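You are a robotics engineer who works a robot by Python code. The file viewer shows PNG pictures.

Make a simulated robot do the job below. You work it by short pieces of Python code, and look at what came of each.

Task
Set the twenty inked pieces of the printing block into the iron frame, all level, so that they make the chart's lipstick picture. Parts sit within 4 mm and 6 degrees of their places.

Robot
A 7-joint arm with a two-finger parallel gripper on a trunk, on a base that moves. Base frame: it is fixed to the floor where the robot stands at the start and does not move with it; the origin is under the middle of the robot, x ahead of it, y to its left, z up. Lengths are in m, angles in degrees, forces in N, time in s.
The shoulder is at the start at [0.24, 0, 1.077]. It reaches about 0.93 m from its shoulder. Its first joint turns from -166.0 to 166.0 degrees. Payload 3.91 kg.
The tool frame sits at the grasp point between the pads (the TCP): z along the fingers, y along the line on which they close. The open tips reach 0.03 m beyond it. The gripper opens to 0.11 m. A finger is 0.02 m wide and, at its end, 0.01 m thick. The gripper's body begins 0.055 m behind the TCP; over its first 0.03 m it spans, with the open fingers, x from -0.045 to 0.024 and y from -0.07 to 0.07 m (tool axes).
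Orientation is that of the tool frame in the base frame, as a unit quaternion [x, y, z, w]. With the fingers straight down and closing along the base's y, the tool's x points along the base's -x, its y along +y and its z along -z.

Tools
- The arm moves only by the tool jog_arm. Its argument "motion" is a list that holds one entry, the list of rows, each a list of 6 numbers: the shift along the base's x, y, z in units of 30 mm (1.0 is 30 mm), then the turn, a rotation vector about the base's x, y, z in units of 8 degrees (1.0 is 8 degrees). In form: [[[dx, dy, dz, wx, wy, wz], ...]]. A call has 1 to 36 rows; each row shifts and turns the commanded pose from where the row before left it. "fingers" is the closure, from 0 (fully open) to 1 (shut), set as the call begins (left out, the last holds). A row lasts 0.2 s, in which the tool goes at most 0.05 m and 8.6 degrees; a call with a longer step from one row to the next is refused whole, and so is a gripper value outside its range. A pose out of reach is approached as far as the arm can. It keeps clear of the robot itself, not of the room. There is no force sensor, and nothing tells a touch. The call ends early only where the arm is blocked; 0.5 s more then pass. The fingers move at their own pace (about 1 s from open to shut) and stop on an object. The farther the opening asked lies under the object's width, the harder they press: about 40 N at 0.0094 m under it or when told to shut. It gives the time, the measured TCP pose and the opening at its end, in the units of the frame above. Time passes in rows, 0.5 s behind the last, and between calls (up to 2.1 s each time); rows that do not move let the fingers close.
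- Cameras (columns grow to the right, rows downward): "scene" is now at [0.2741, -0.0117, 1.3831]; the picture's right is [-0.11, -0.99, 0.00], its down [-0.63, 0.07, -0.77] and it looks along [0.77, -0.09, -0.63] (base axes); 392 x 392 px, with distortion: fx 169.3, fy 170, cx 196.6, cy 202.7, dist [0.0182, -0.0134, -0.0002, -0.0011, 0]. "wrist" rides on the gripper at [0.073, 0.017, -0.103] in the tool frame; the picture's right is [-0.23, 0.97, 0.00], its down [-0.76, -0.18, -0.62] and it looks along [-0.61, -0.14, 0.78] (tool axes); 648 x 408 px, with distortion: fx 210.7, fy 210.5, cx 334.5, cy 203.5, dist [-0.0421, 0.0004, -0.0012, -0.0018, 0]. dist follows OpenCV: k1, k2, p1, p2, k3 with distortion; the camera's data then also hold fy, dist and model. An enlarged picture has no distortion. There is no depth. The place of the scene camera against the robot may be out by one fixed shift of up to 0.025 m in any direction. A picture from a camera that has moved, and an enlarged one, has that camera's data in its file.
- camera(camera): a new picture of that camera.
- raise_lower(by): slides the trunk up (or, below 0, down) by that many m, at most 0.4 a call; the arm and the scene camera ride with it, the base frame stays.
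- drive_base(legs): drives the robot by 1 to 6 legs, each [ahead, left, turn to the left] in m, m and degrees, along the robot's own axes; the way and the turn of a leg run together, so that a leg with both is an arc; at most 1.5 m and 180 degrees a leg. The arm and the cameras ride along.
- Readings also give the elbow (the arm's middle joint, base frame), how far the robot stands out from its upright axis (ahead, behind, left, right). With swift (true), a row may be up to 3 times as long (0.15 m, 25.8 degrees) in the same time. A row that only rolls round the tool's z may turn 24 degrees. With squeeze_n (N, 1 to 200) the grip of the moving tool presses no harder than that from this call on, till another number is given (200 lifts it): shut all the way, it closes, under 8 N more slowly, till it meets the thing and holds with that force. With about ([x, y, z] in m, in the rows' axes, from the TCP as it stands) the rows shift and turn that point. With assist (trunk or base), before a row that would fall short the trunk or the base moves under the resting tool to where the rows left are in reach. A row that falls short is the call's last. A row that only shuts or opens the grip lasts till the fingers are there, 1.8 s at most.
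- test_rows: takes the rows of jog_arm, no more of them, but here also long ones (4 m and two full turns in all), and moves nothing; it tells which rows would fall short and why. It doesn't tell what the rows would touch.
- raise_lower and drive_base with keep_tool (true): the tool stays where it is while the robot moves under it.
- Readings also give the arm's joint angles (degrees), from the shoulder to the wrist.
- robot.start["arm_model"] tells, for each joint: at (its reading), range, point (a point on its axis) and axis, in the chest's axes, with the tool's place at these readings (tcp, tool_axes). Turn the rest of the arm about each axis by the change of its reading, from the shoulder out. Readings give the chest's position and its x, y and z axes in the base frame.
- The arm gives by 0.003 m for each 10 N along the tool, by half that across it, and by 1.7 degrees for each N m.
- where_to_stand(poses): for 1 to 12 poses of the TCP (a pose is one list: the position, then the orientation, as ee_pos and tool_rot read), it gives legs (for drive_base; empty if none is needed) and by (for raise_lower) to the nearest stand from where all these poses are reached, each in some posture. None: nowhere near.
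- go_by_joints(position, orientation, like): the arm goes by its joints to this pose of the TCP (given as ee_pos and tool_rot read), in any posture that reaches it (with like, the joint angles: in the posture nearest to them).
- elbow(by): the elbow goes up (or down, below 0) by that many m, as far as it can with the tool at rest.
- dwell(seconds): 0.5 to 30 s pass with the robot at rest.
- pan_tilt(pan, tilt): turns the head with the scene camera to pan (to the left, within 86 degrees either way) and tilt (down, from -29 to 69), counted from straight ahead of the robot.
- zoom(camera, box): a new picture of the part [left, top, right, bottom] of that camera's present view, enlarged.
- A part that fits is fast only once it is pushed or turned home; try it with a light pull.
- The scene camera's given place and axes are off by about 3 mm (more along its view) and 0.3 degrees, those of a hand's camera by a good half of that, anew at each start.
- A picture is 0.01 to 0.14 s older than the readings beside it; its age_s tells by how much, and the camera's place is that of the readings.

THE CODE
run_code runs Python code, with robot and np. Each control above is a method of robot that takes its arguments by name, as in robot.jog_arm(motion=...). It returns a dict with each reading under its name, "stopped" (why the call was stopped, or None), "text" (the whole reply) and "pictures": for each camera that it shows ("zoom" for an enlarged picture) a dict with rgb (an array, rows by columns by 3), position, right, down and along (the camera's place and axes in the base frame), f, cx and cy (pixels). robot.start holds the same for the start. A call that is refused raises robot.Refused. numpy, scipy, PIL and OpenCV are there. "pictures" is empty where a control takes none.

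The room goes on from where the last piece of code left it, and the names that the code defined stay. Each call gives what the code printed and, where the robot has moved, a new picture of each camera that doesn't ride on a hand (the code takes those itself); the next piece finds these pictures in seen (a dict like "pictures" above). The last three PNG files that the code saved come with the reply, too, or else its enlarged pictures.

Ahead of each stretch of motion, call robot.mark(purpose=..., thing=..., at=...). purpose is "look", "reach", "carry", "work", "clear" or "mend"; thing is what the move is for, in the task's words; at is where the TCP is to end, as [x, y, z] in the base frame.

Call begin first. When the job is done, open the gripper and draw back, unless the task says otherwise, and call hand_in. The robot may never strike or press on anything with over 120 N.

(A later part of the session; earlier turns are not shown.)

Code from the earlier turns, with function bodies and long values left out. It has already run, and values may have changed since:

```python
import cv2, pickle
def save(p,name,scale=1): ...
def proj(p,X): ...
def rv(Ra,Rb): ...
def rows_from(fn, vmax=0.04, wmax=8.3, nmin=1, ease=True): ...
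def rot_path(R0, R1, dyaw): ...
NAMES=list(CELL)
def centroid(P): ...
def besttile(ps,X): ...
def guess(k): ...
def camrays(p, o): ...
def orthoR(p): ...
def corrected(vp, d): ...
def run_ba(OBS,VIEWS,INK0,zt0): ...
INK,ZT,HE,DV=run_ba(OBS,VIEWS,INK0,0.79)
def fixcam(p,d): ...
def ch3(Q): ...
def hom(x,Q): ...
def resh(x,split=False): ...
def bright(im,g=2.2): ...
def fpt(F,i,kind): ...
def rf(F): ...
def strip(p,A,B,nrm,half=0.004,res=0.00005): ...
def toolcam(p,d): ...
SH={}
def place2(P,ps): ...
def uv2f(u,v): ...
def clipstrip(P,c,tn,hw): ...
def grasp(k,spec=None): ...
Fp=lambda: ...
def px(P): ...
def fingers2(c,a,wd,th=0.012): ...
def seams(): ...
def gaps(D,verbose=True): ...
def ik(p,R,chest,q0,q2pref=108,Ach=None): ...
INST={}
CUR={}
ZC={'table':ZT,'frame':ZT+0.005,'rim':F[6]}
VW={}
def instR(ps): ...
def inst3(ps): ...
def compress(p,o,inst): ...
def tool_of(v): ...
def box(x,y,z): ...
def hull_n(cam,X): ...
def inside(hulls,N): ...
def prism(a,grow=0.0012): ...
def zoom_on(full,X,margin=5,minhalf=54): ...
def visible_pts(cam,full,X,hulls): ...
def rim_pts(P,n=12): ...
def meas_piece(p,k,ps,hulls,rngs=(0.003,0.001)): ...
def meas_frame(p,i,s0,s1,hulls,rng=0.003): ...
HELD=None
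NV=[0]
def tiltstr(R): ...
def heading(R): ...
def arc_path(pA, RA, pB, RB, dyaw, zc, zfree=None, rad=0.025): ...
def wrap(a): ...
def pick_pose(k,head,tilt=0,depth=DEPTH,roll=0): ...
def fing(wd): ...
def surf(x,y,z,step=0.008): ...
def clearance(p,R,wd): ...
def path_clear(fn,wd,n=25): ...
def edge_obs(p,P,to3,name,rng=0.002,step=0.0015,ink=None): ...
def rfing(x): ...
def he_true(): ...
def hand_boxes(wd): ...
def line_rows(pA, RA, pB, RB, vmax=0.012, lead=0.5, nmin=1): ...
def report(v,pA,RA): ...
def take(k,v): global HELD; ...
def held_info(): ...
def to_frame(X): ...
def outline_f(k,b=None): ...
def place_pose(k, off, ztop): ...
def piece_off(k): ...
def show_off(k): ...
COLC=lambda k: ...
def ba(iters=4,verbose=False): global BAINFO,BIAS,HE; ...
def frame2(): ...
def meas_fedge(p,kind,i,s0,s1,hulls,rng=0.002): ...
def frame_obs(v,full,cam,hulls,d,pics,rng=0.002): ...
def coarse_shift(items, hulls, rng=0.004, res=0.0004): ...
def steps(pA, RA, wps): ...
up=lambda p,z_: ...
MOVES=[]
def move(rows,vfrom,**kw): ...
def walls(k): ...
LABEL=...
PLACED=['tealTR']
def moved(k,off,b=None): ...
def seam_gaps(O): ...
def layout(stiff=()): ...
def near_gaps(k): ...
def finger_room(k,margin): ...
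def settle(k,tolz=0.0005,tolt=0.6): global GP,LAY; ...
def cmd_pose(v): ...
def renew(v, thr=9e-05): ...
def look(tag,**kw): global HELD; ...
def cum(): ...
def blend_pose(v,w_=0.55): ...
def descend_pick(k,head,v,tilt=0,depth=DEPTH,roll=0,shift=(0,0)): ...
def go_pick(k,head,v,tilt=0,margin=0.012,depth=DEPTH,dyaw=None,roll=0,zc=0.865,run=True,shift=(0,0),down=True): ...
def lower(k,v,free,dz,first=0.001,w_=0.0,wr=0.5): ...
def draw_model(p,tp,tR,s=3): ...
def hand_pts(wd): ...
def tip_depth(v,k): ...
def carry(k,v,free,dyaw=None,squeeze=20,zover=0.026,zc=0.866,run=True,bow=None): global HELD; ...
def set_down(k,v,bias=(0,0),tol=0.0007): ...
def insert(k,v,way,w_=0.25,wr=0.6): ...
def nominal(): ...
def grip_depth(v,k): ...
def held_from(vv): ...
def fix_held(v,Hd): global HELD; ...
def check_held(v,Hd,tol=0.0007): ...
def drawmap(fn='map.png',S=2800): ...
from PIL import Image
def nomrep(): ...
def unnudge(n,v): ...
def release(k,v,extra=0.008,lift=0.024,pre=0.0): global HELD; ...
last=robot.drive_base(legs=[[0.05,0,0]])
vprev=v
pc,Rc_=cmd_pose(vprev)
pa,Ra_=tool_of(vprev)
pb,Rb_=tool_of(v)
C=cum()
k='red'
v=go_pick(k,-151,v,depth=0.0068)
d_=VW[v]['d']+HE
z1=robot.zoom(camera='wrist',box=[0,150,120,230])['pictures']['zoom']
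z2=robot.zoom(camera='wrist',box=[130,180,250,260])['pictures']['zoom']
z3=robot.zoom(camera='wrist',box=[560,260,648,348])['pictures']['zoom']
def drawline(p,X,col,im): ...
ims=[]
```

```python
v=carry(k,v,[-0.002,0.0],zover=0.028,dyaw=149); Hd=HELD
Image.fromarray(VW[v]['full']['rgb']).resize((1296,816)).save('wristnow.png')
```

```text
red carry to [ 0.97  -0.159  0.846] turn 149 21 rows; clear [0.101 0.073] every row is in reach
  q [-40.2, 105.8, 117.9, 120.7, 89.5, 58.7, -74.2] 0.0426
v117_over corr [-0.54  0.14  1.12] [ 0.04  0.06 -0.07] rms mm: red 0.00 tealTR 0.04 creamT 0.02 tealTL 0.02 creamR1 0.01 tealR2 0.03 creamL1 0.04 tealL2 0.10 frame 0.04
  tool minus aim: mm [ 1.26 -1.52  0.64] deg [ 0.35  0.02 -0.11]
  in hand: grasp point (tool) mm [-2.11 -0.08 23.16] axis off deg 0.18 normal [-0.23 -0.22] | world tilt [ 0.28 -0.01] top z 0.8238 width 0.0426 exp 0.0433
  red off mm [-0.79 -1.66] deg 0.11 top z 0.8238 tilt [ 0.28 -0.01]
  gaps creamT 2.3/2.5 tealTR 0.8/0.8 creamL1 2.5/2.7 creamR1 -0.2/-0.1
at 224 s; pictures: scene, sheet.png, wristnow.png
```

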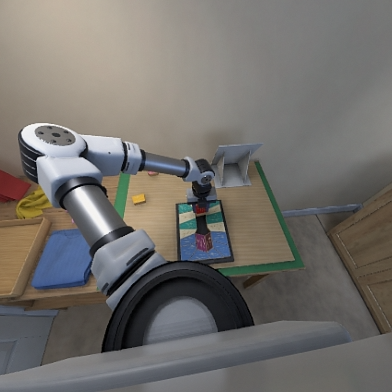

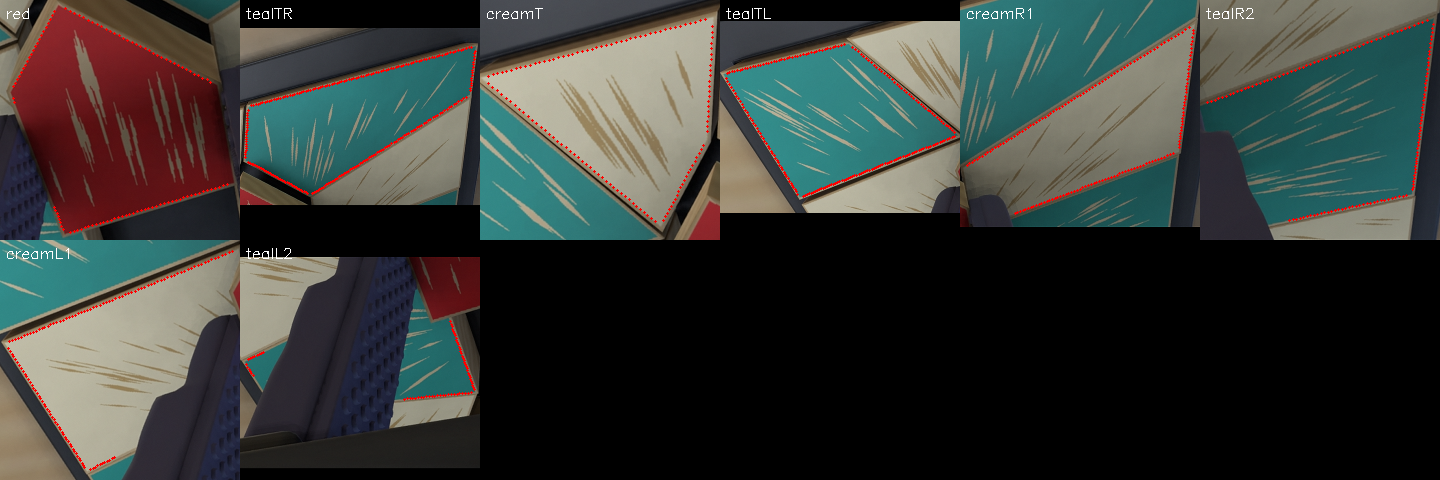

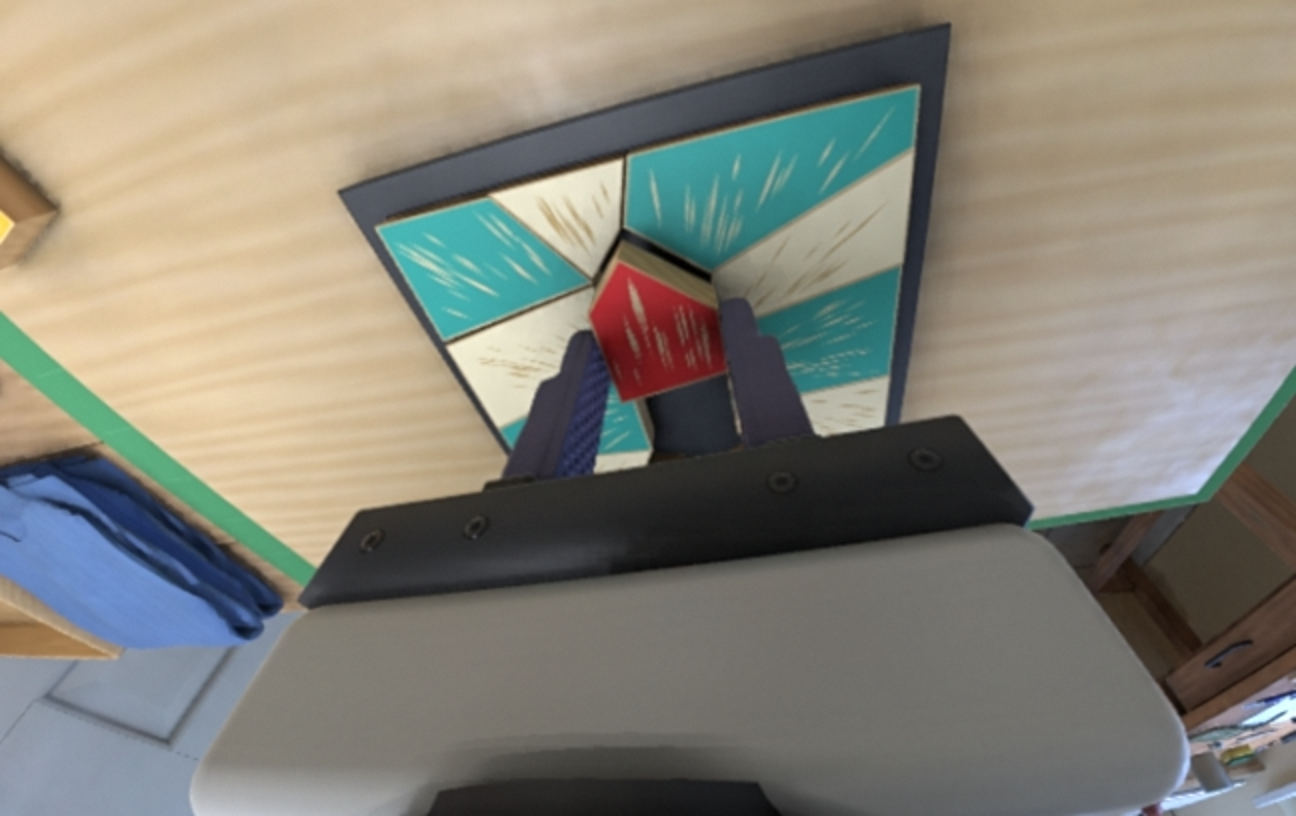

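```python
LAY,GP=layout(); print(LAY['red'])
v=lower(k,v,[-0.001,0.0],0.0185,w_=0.5)
print(check_held(v,Hd), grip_depth(v,k))
```

```text
[-0.0001 -0.0003 -0.0043]
  delta [ 0.32  0.81 -9.93] q [-39.9, 104.9, 119.1, 120.5, 91.0, 58.1, -74.6]
v118_low corr [-0.83 -0.14  0.01] [ 0.07 -0.05  0.01] rms mm: red 0.00 tealTR 0.02 creamT 0.03 tealTL 0.01 creamR1 0.01 tealR2 0.02 creamL1 0.02 frame 0.07
  tool minus aim: mm [-1.24 -0.09 -0.02] deg [ 0.26 -0.04  0.19]
  in hand: grasp point (tool) mm [-2.09 -0.05 23.18] axis off deg 0.18 normal [-0.34 -0.24] | world tilt [ 0.24 -0.14] top z 0.8136 width 0.0426 exp 0.0433
  red off mm [-2.29 -0.36] deg -0.06 top z 0.8136 tilt [ 0.24 -0.14]
  gaps creamT 2.5/2.6 tealTR 2.7/2.9 creamL1 1.3/1.4 creamR1 1.1/1.2
  in-hand change 0.04 mm
True 0.007
at 225 s; pictures: scene, sheet.png
```

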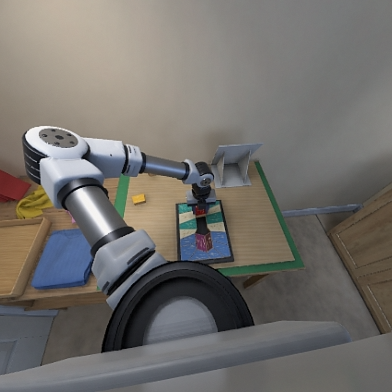

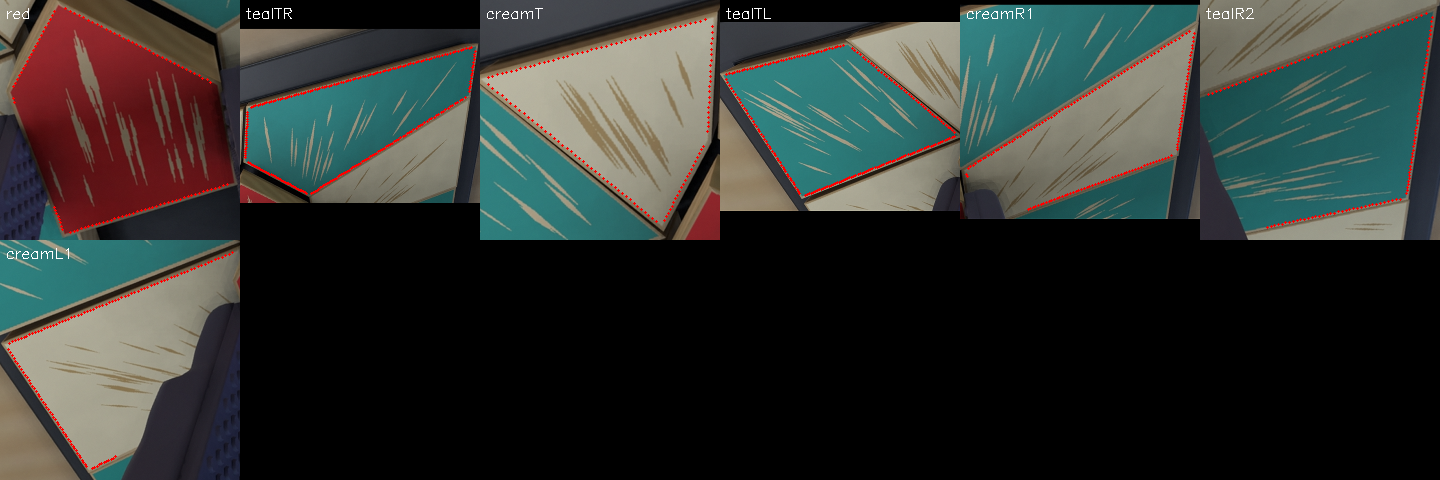

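```python
d=grip_depth(v,k); f_=[0.0009,0.0001]
v=insert(k,v,[([-0.0008,0],0.015),([0.0002,0],0.0115),(f_,d+0.0014)],w_=0.35)
print(check_held(v,Hd), tip_depth(v,k))
```

```text
delta [ 2.95 -0.08 -9.96] q [-39.2, 103.7, 120.1, 119.0, 91.3, 57.9, -74.0]
v119_in corr [ 0.78 -0.16 -0.67] [ 0.04  0.03 -0.02] rms mm: red 0.00 creamT 0.23 tealTR 0.03 tealTL 0.05 creamR1 0.02 tealR2 0.03 creamL1 0.05 frame 0.10
  nudged creamT [-0.   -0.03] deg -0.13
  tool minus aim: mm [-0.23 -0.41 -0.33] deg [0.29 0.41 0.17]
  in hand: grasp point (tool) mm [-2.08 -0.04 23.15] axis off deg 0.18 normal [-0.38 -0.23] | world tilt [0.3  0.37] top z 0.8032 width 0.0426 exp 0.0433
  red off mm [ 0.45 -0.53] deg -0.08 top z 0.8032 tilt [0.3  0.37]
  gaps creamT 0.6/0.8 tealTR 0.5/0.7 creamL1 1.5/1.6 creamR1 1.0/1.0
  in-hand change 0.05 mm
True [7.2 6.8 6.9 6.6]
at 226 s; pictures: scene, sheet.png
```

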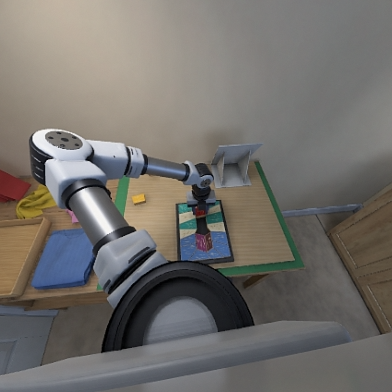

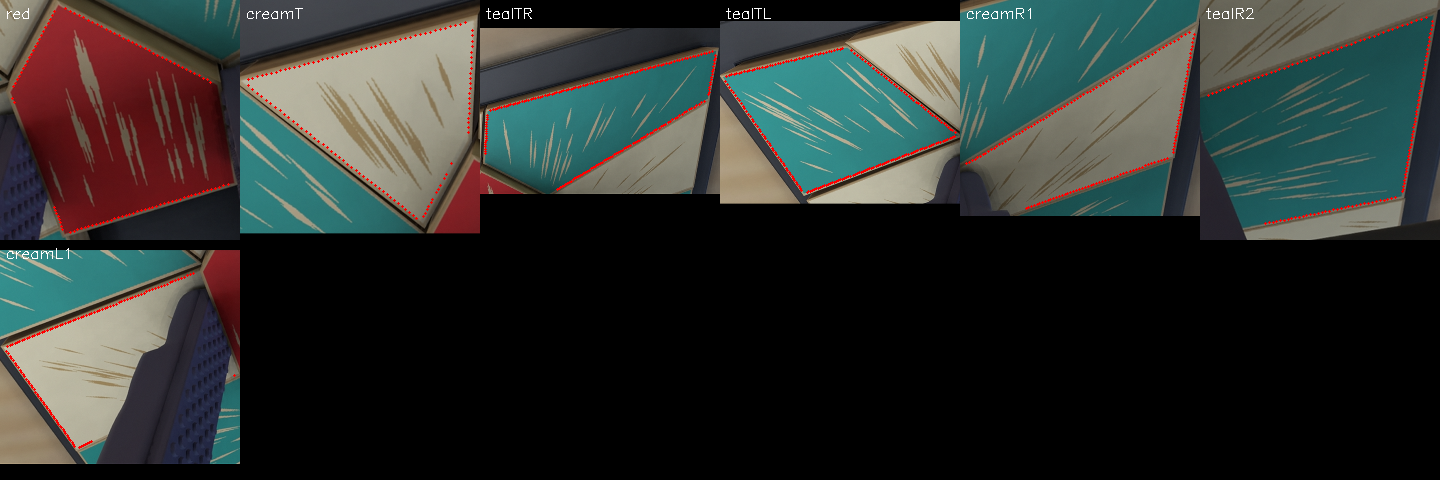

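```python
v=release(k,v,extra=0.006,lift=0.02); settle(k)
print([(a_,b_,round(float(g),2)) for a_,b_,g in GP if a_ not in PLACED or (b_ in NAMES and b_ not in PLACED)])
for roll,sh in [(-3,0.004),(-4,0.004),(-5,0.003),(-4,0.006)]:
    pT,RT,wd=pick_pose('pink',99,0,0.0068,roll); u=RT[:2,1]/np.linalg.norm(RT[:2,1]); pT[:2]-=u*sh
    print(roll,sh,pT.round(4),np.round(clearance(pT,RT,wd+0.02),4),u.round(3))
print(SH['pink'].round(4),centroid(SH['pink']).round(4),INST[CUR['pink']]['pose'].round(4))
```

```text
v120_left corr [-0.61  0.09 -0.73] [ 0.04  0.03 -0.09] rms mm: red 0.00 tealTR 0.03 creamT 0.01 creamR1 0.01 tealTL 0.03 tealR2 0.02 creamL1 0.03 creamR3 0.04 tealL2 0.07 frame 0.05
  red off mm [-0.08 -0.35] deg -0.03 top z 0.7952 tilt [0.06 0.24]
  level red dz 0.03 mm, tilt 0.24
  gaps creamT 0.8/1.0 tealTR 1.0/1.2 creamL1 1.3/1.4 creamR1 1.1/1.2
[('red', 'yellow', 0.89), ('red', 'yellow', 0.81), ('tealL2', 'yellow', 0.84), ('tealL2', 'yellow', 0.94), ('tealR2', 'yellow', 0.99), ('tealR2', 'yellow', 0.93), ('creamL3', 'pink', 1.94), ('creamL3', 'pink', 1.76), ('pink', 'yellow', 0.82), ('pink', 'yellow', 0.88), ('pink', 'purple', 0.84), ('pink', 'purple', 0.93), ('creamR3', 'pink', 1.36), ('creamR3', 'pink', 1.4), ('creamR3', 'yellow', 1.38), ('creamR3', 'yellow', 1.36), ('maroon', 'pink', 1.38), ('maroon', 'pink', 1.22)]
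-3 0.004 [1.2599 0.0559 0.8124] [0.2683 0.0099] [0.988 0.157]
-4 0.004 [1.2594 0.0558 0.8123] [0.267  0.0113] [0.988 0.157]
-5 0.003 [1.2599 0.0559 0.8123] [0.266  0.0118] [0.988 0.157]
-4 0.006 [1.2574 0.0555 0.8123] [0.2662 0.0133] [0.988 0.157]
[[-0.0032  0.0212]
 [-0.0032 -0.0214]
 [-0.0195 -0.0306]
 [-0.0327 -0.006 ]
 [-0.0196  0.0304]] [-0.0157 -0.0007] [ 1.248   0.0503 -2.9847  0.7892  0.      0.    ]
at 227 s; pictures: scene, sheet.png
```

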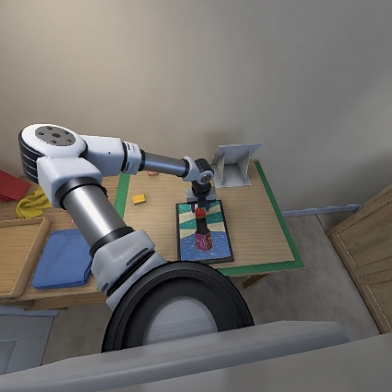

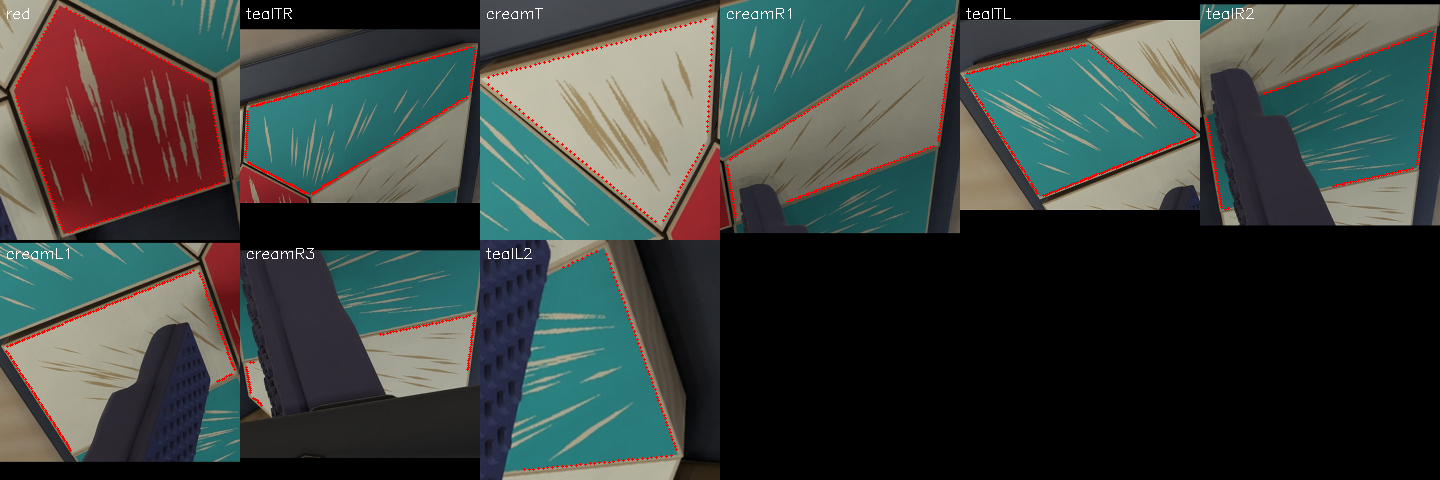

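```python
k='pink'; ROLL=-4; SHF=0.004; margin=0.019
def pink_pose():
    pT,RT,wd=pick_pose('pink',99,0,0.0068,ROLL); u=np.r_[RT[:2,1]/np.linalg.norm(RT[:2,1]),0]
    return pT-u*SHF,RT,wd,u
pT,RT,wd,u=pink_pose(); pH=pT-u*0.006+[0,0,0.026]
tp,tR=cmd_pose(v); dy=wrap(heading(RT)-heading(tR)); print(dy)
f0=arc_path(tp,tR,pH,RT,dy,0.865,zfree=0.842); rp=rot_path(tR,RT,dy)
def fn(s):
    p,_=f0(s); uu=np.clip((s-0.1)/0.8,0,1); h=0.5-0.5*np.cos(np.pi*min(1,uu/0.85))
    return p,rp(h)
rows=rows_from(fn,vmax=0.035)
print(len(rows),path_clear(fn,wd+margin,61),[round(clearance(*fn(s),wd+margin)[1],3) for s in np.linspace(0.4,1,13)])
print(robot.test_rows(motion=[rows+[list(np.r_[(pT-pH)/0.03,0,0,0])]])['text'])
ch=np.array(last['chest position']); q,e,pts=ik(pT,RT,ch,[-45.6, 89.4, 110.7, 59.6, 79.7, 71.7, -100],q2pref=92); print(q.round(0),e); print(pts.round(3))
print([np.round(r_,2).tolist() for r_ in rows])
```

```text
101.24079048240765
15 [0.104 0.017] [np.float64(0.166), np.float64(0.151), np.float64(0.138), np.float64(0.126), np.float64(0.103), np.float64(0.081), np.float64(0.058), np.float64(0.04), np.float64(0.028), np.float64(0.02), np.float64(0.017), np.float64(0.017), np.float64(0.017)]
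every row is in reach
[ -28.   92.  129.   43.   60.   62. -107.] 3.217832145360469e-07
[[ 0.578 -0.077  1.261]
 [ 0.578 -0.077  1.161]
 [ 0.673 -0.026  1.164]
 [ 0.909  0.068  1.148]
 [ 1.024  0.083  1.118]
 [ 1.245  0.054  1.017]
 [ 1.25   0.054  0.947]]
[[0.31, 0.24, 0.23, -0.02, -0.0, 0.58], [0.54, 0.41, 0.14, -0.04, -0.01, 1.0], [0.55, 0.42, 0.08, -0.04, -0.01, 1.0], [0.56, 0.43, 0.06, -0.04, -0.02, 1.0], [0.58, 0.44, 0.04, -0.03, -0.02, 1.0], [0.59, 0.45, 0.03, -0.03, -0.03, 1.0], [0.61, 0.46, 0.01, -0.03, -0.03, 1.0], [0.63, 0.48, 0.0, -0.02, -0.04, 1.0], [0.65, 0.5, -0.01, -0.02, -0.04, 1.0], [0.69, 0.53, -0.03, -0.01, -0.04, 1.0], [0.75, 0.57, -0.04, -0.0, -0.04, 1.0], [0.84, 0.64, -0.08, 0.0, -0.04, 1.0], [0.89, 0.68, -0.12, 0.01, -0.03, 0.81], [0.88, 0.67, -0.22, 0.0, -0.01, 0.27], [0.28, 0.21, -0.35, 0.0, 0.0, 0.0]]
at 227 s; pictures: scene
```

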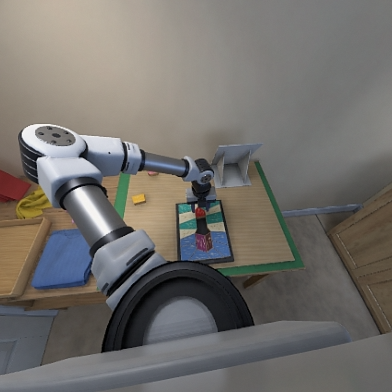

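```python
R_=np.array(rows); tail=R_[-3:]
cs=np.vstack([np.zeros(6),np.cumsum(tail,0)]); ts=[0,0.85,1.5,2.0,2.55,3.0]
new=np.diff(np.array([[np.interp(t_,[0,1,2,3],cs[:,j]) for j in range(6)] for t_ in ts]),axis=0)
rows2=[list(map(float,r_)) for r_ in np.vstack([R_[:-3],new])]
robot.mark(purpose='reach', thing=LABEL[k], at=pT.tolist())
o=move(rows2,v,fingers=fing(wd+margin)); print(o['joint angles'],o['gripper_width'])
v=look('hover',focus=k); tp,tR=report(v,pH,RT); print(clearance(tp,tR,wd+margin))
Image.fromarray(VW[v]['full']['rgb']).resize((1296,816)).save('wristnow.png')
```

```text
[-31.9, 91.9, 119.3, 48.2, 69.2, 66.4, -111.0] 0.0493
v121_hover corr [ 0.17 -0.28 -0.64] [-0.08  0.03 -0.01] rms mm: pink 0.01 yellow 0.02 creamL1 0.03
  tool minus aim: mm [-0.06 -0.68  0.15] deg [-0.24  0.34 -0.08]
(np.float64(0.2679088457096323), np.float64(0.01694041928581913))
at 231 s; pictures: scene, sheet.png, wristnow.png
```

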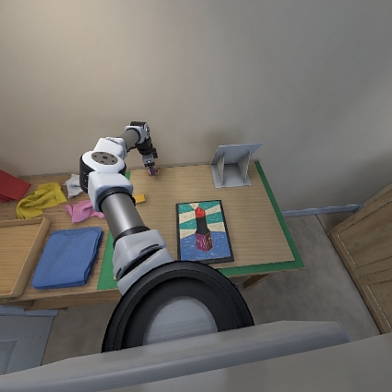

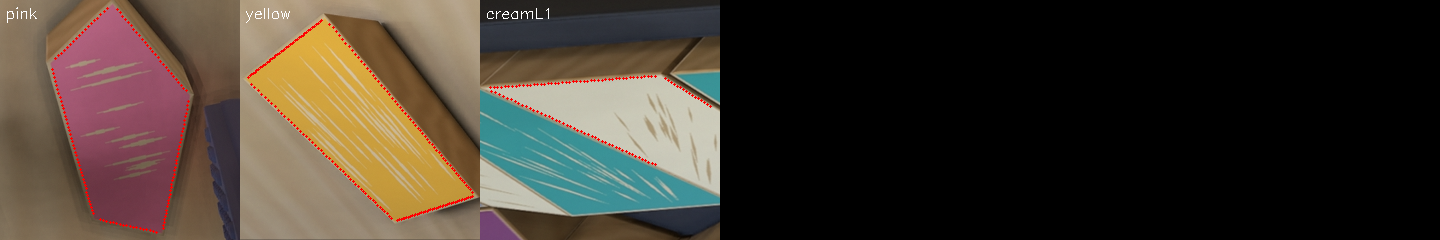

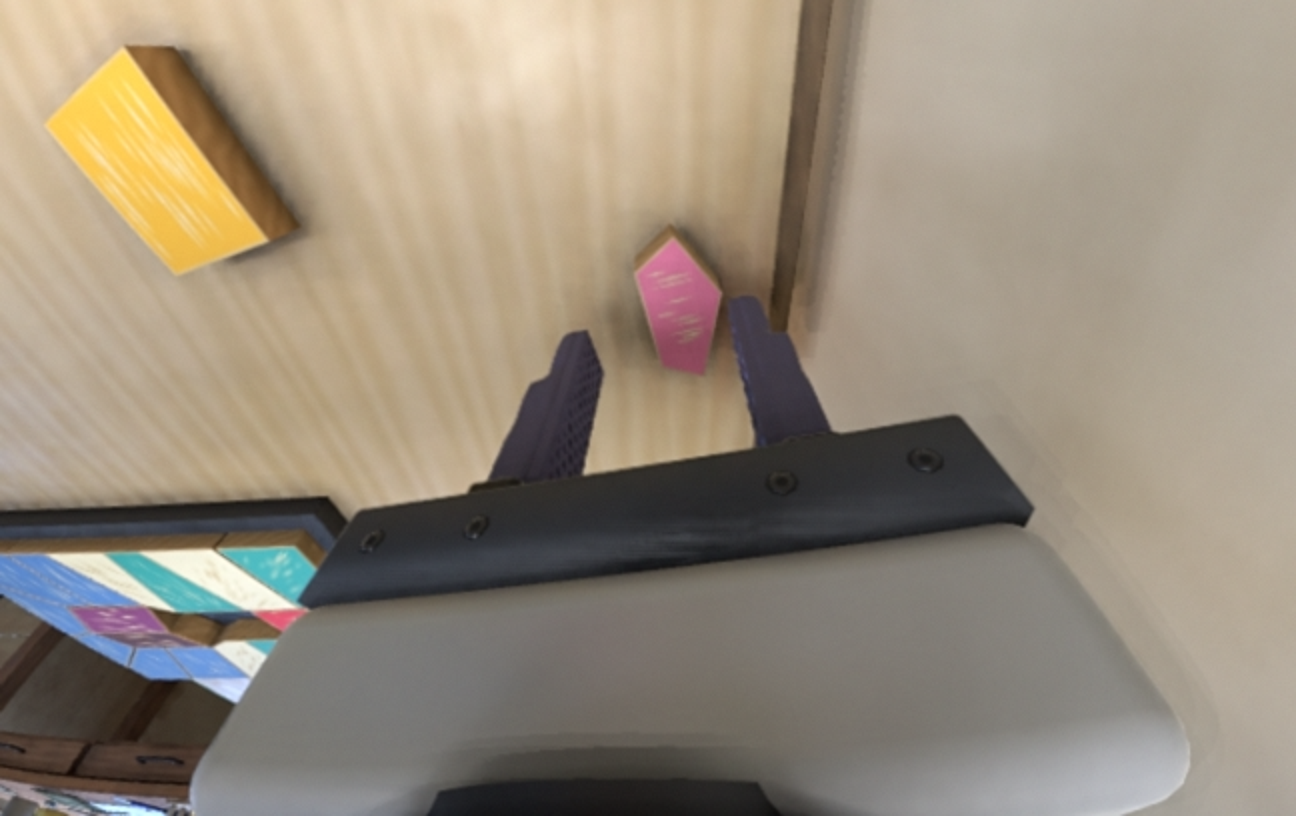

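```python
d_=VW[v]['d']+HE
z1=robot.zoom(camera='wrist',box=[350,20,470,160])['pictures']['zoom']
p=fixcam(z1,d_); im=z1['rgb'].copy(); ys=np.linspace(-0.1,0.25,60)
for dx,zz,col in [(0,0.758,(255,0,0)),(-0.0215,0.769,(0,160,0)),(-0.005,0.758,(0,0,255))]:
    X=np.c_[1.2978+(ys+0.88)*0.0316+dx,ys,0*ys+zz]; X=X[(X-p['position'])@p['along']>0.02]
    for u_ in proj(p,X): cv2.circle(im,(int(u_[0]),int(u_[1])),1,col,-1)
save(im,'e0.png',2)
zs=robot.zoom(camera='scene',box=[110,110,190,190])['pictures']['zoom']; save(zs,'e1.png',2)
```

```text
at 231 s; pictures: e0.png, e1.png
```

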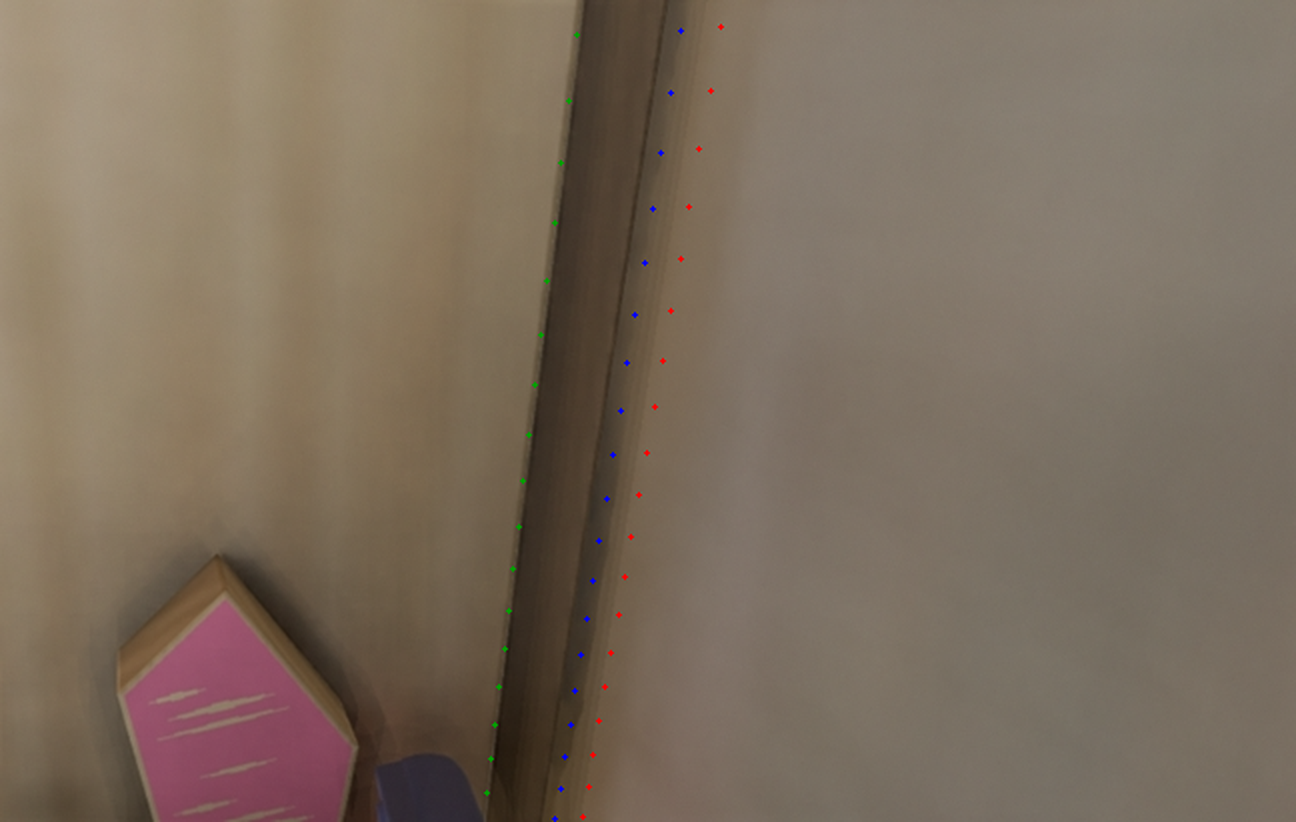

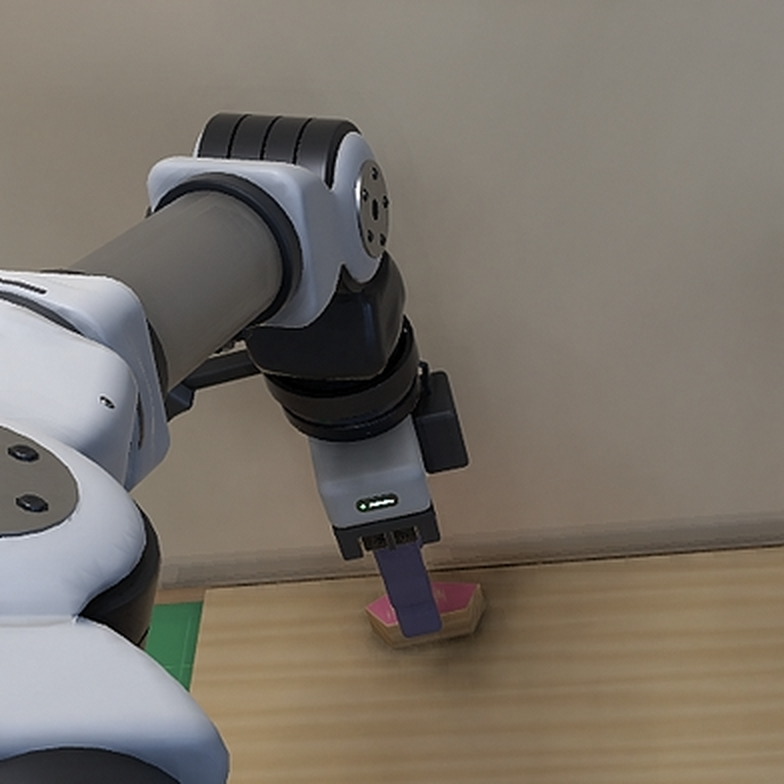

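```python
SHF=0.0055; margin=0.024
pT,RT,wd,u=pink_pose(); tp,tR=blend_pose(v,0.5); print(((pT-tp)*1000).round(1),clearance(pT,RT,wd+margin))
W=[(up(pT-u*0.002,tp[2]-0.004),RT),(up(pT,tp[2]-0.011),RT),(up(pT,pT[2]+0.008),RT),(up(pT,pT[2]+0.003),RT),(pT,RT)]
o=move(steps(tp,tR,W),v,fingers=fing(wd+margin)); print(o['joint angles'],o['gripper_width'])
v=look('down',focus=k); tp,tR=report(v,pT,RT); take(k,v); held_info(); print(clearance(tp,tR,wd+margin),tip_depth(v,k))
Image.fromarray(VW[v]['full']['rgb']).resize((1296,816)).save('wristnow.png')
```

```text
[  4.4   1.1 -26.1] (np.float64(0.2664352702427402), np.float64(0.012806306823138991))
[-29.8, 88.7, 119.6, 43.1, 69.5, 65.7, -108.8] 0.0555
v122_down corr [-0.64 -0.4  -0.1 ] [ 0.01 -0.03  0.03] rms mm: pink 0.01 yellow 0.01
  tool minus aim: mm [ 0.2  -0.69  1.16] deg [-0.22  0.38 -0.08]
  in hand: grasp point (tool) mm [ 0.79  5.74 24.69] axis off deg 0.07 normal [-0.15  3.59] | world tilt [-0.  0.] top z 0.7892 width 0.0555 exp 0.0312
(np.float64(0.26685024529195517), np.float64(0.012217288101736612)) [3.9 7.4 3.9 7.4]
at 232 s; pictures: scene, sheet.png, wristnow.png
```

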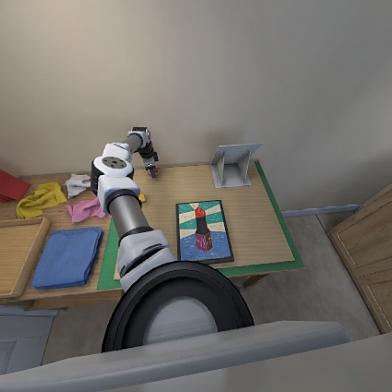

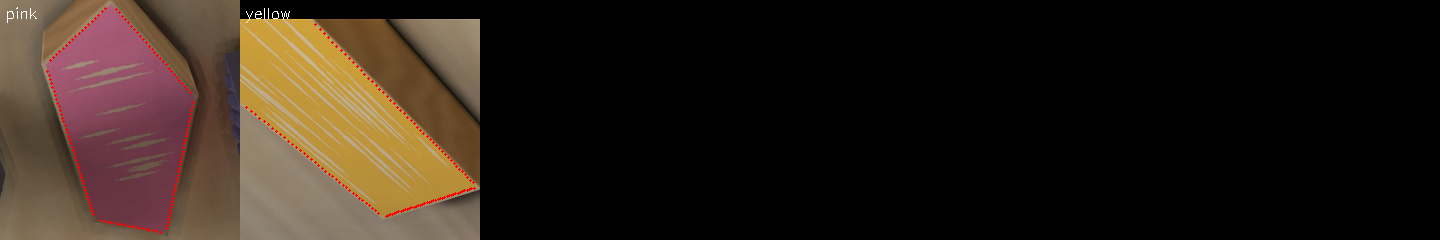

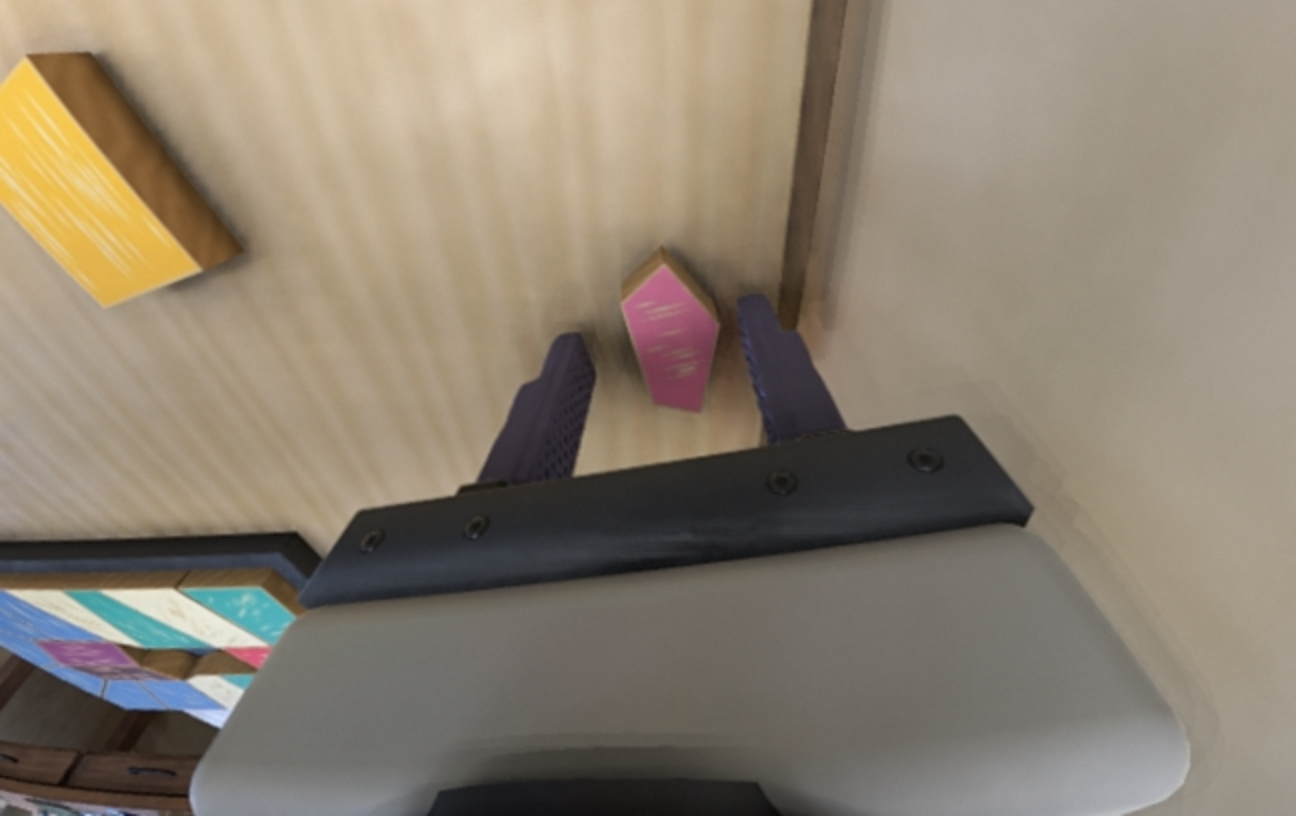

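```python
pE=place_pose(k,LAY[k],ZC['frame'])[0]
robot.mark(purpose='carry', thing=LABEL[k], at=pE.tolist())
o=move([[0,0,-0.05,0,0,0],[0]*6,[0]*6,[0]*6],v,fingers=1.0,squeeze_n=20); print(o['joint angles'],o['gripper_width'])
MOVES[-1]['contact']=True
_,Rh,th=HELD; c,a,wd=grasp(k); g=Rh@np.r_[c,0]+th; HELD=(k,Rh,th-np.array([0,g[1]+0.0001,0.0015]))
v=look('shut',focus=k); held_info(); print(tip_depth(v,k),last['gripper_width'])
zz=robot.zoom(camera='wrist',box=[270,110,400,230])['pictures']['zoom']; save(zz,'e0.png',2)
```

```text
[-29.9, 88.5, 119.6, 43.3, 69.6, 65.1, -108.9] 0.0316
v123_shut corr [ 0.16 -0.1   0.48] [-0.01  0.01  0.01] rms mm: pink 0.00 yellow 0.01
  in hand: grasp point (tool) mm [ 0.24  0.71 22.05] axis off deg 1.87 normal [-0.21  4.05] | world tilt [-0.03  0.06] top z 0.7895 width 0.0316 exp 0.0312
[6.9 9.1 6.8 9. ] 0.0316
at 234 s; pictures: scene, sheet.png, e0.png
```

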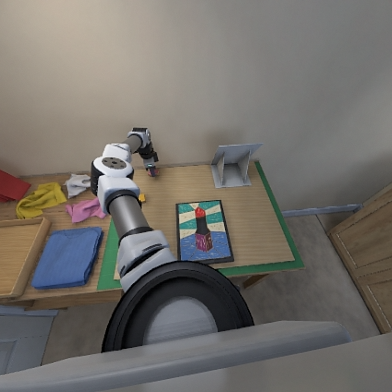

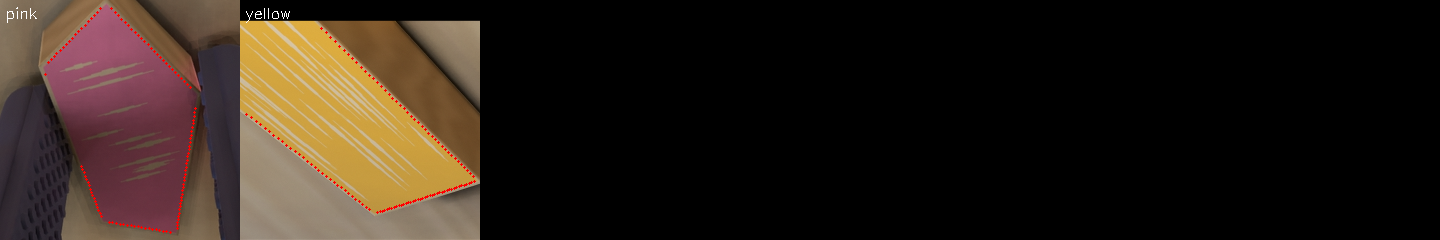

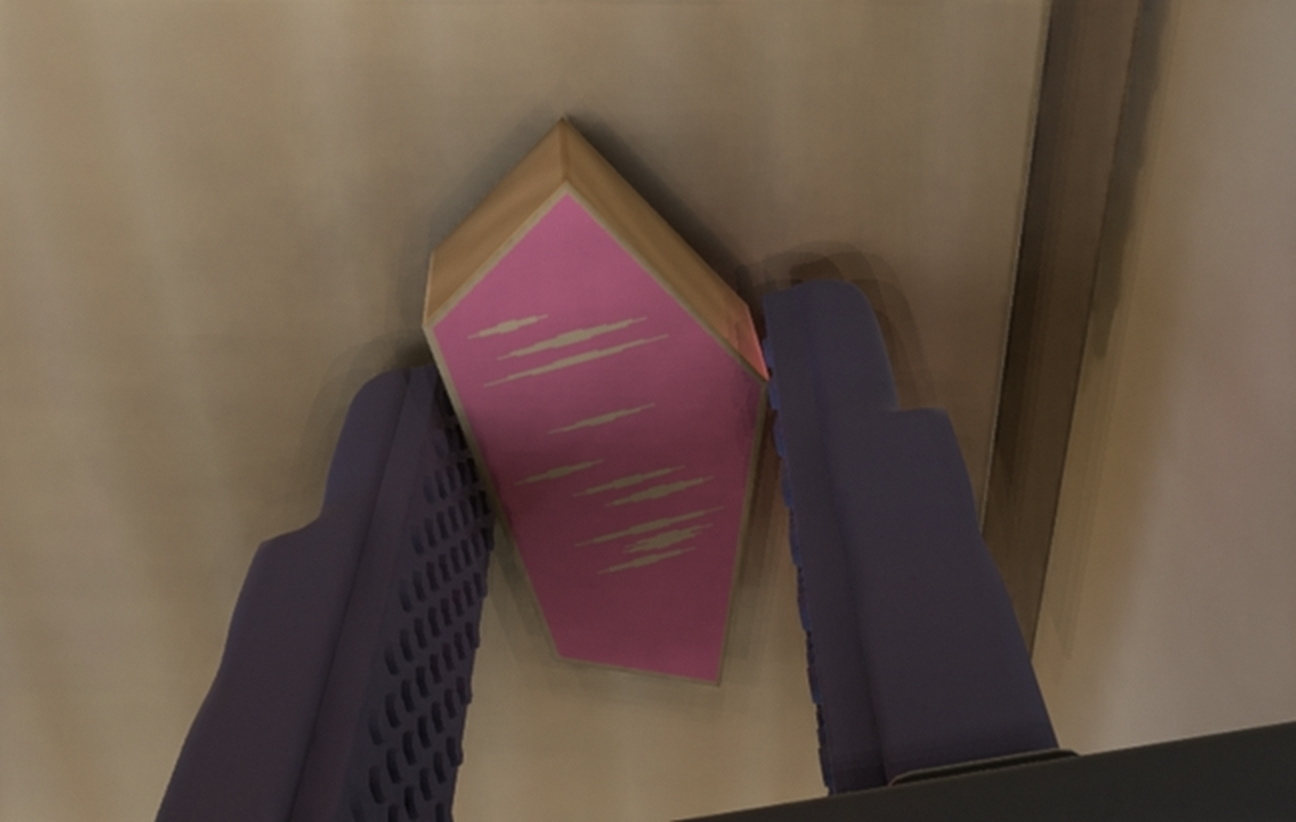

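```python
free=[0.0005,0.0]; zover=0.029
tp,tR=cmd_pose(v); pB,RB=place_pose(k,LAY[k]+np.r_[free,0],ZC['frame']+zover); dy=wrap(heading(RB)-heading(tR)); dy+=360*round((-191-dy)/360)
f0=arc_path(tp,tR,pB,RB,dy,0.866,zfree=tp[2]+0.030)
def fn(s):
    p,R=f0(s); return p+np.array([-0.008,0,0])*np.interp(s,[0,0.02,0.1,0.3,0.6],[0,0,1,1,0]),R
rows=rows_from(fn,vmax=0.03); cl=path_clear(fn,wd,81)
t=robot.test_rows(motion=[rows+[[0,0,-0.02/0.03,0,0,0]]])['text']; print(dy,len(rows),cl,t,pB.round(3))
assert t=='every row is in reach' and cl.min()>0.008
H0=HELD
o=move(rows,v); print(o['joint angles'],o['gripper_width'])
v=look('over'); report(v,pB,RB); held_info(); show_off(k); print('  gaps',near_gaps(k)); check_held(v,H0); Hd=HELD; print(tip_depth(v,k))
Image.fromarray(VW[v]['full']['rgb']).resize((1296,816)).save('wristnow.png')
```

```text
-192.88326658781182 26 [0.123 0.013] every row is in reach [ 0.882 -0.16   0.846]
[-44.4, 103.0, 116.5, 133.9, 94.9, 62.9, 7.3] 0.0307
v124_over corr [-0.61  1.07 -0.04] [-0.06 -0.1  -0.05] rms mm: pink 0.01 creamR3 0.16 maroon 0.04 tealR2 0.04 blueR4 0.03 blueB2 0.02 creamR1 0.04 blueB1 0.01 red 0.02 frame 0.04
  tool minus aim: mm [-0.74 -1.6   0.66] deg [ 0.14 -0.43  0.01]
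  in hand: grasp point (tool) mm [ 0.06  0.42 22.22] axis off deg 1.21 normal [-0.32  3.88] | world tilt [ 0.04 -0.25] top z 0.8246 width 0.0307 exp 0.0312
  pink off mm [ 0.31 -2.38] deg -0.78 top z 0.8246 tilt [ 0.04 -0.25]
  gaps creamL3 3.0/2.6 purple 1.5/2.0 creamR3 0.2/0.0 maroon 1.0/0.6
  in-hand change 0.40 mm
[6.9 8.8 6.8 8.7]
at 239 s; pictures: scene, sheet.png, wristnow.png
```

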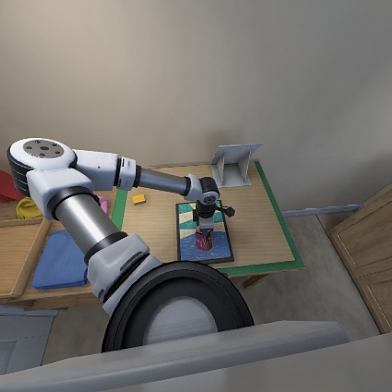

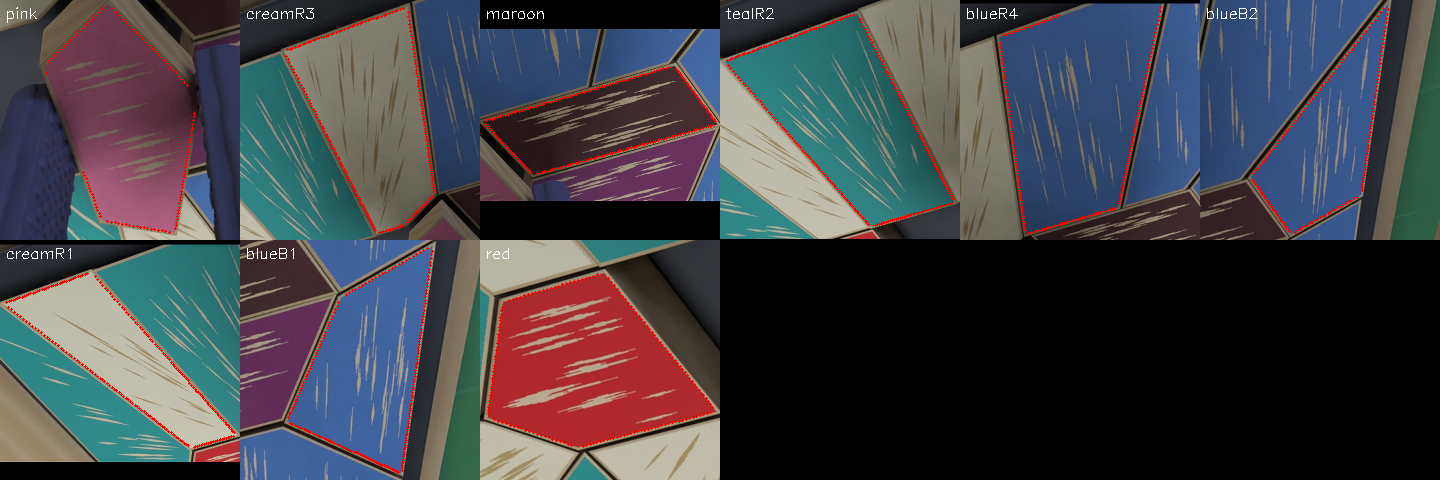

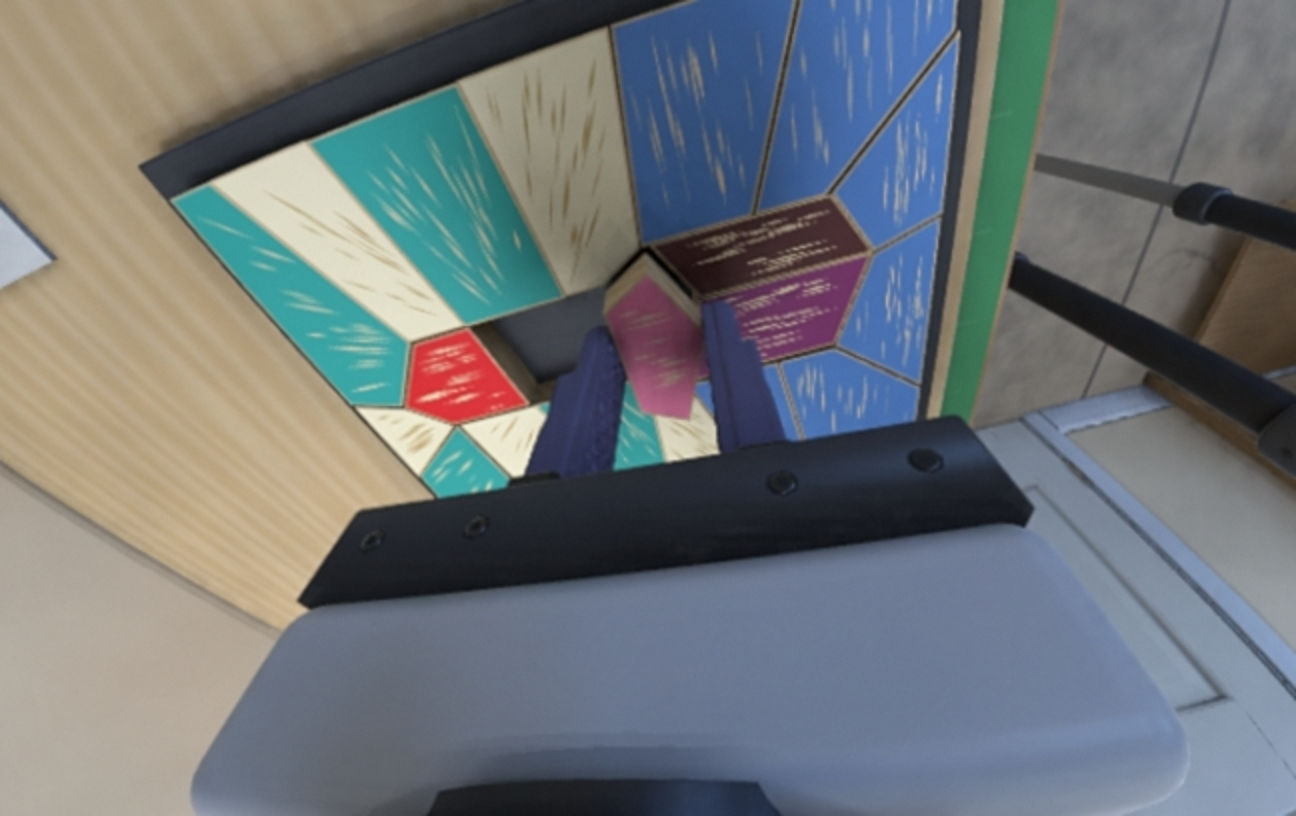

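```python
LAY,GP=layout(); print(LAY['pink'])
v=lower(k,v,[0.0003,0.0],0.0185,w_=0.5)
print(check_held(v,Hd), tip_depth(v,k))
```

```text
[ 0.     -0.001  -0.0024]
  delta [ -0.14   0.72 -10.63] q [-44.0, 101.8, 118.1, 133.3, 96.8, 62.4, 6.5]
v125_low corr [ 0.17 -0.64  0.72] [0.   0.05 0.08] rms mm: pink 0.01 creamR3 0.21 tealR2 0.04 maroon 0.03 blueR4 0.05 blueB2 0.02 creamR1 0.03 blueB1 0.01 red 0.01 frame 0.04
  nudged creamR3 [ 0.11 -0.06] deg -0.01
  tool minus aim: mm [-0.43 -0.45 -0.93] deg [ 0.08 -0.18 -0.18]
  in hand: grasp point (tool) mm [ 0.05  0.41 22.22] axis off deg 1.21 normal [-0.4   3.81] | world tilt [ 0.  -0.1] top z 0.8127 width 0.0307 exp 0.0312
  pink off mm [-0.03 -1.4 ] deg -0.32 top z 0.8127 tilt [ 0.  -0.1]
  gaps creamL3 2.3/2.1 purple 0.9/1.1 creamR3 1.2/1.2 maroon 1.1/0.9
  in-hand change 0.01 mm
True [6.9 8.9 6.7 8.7]
at 240 s; pictures: scene, sheet.png
```

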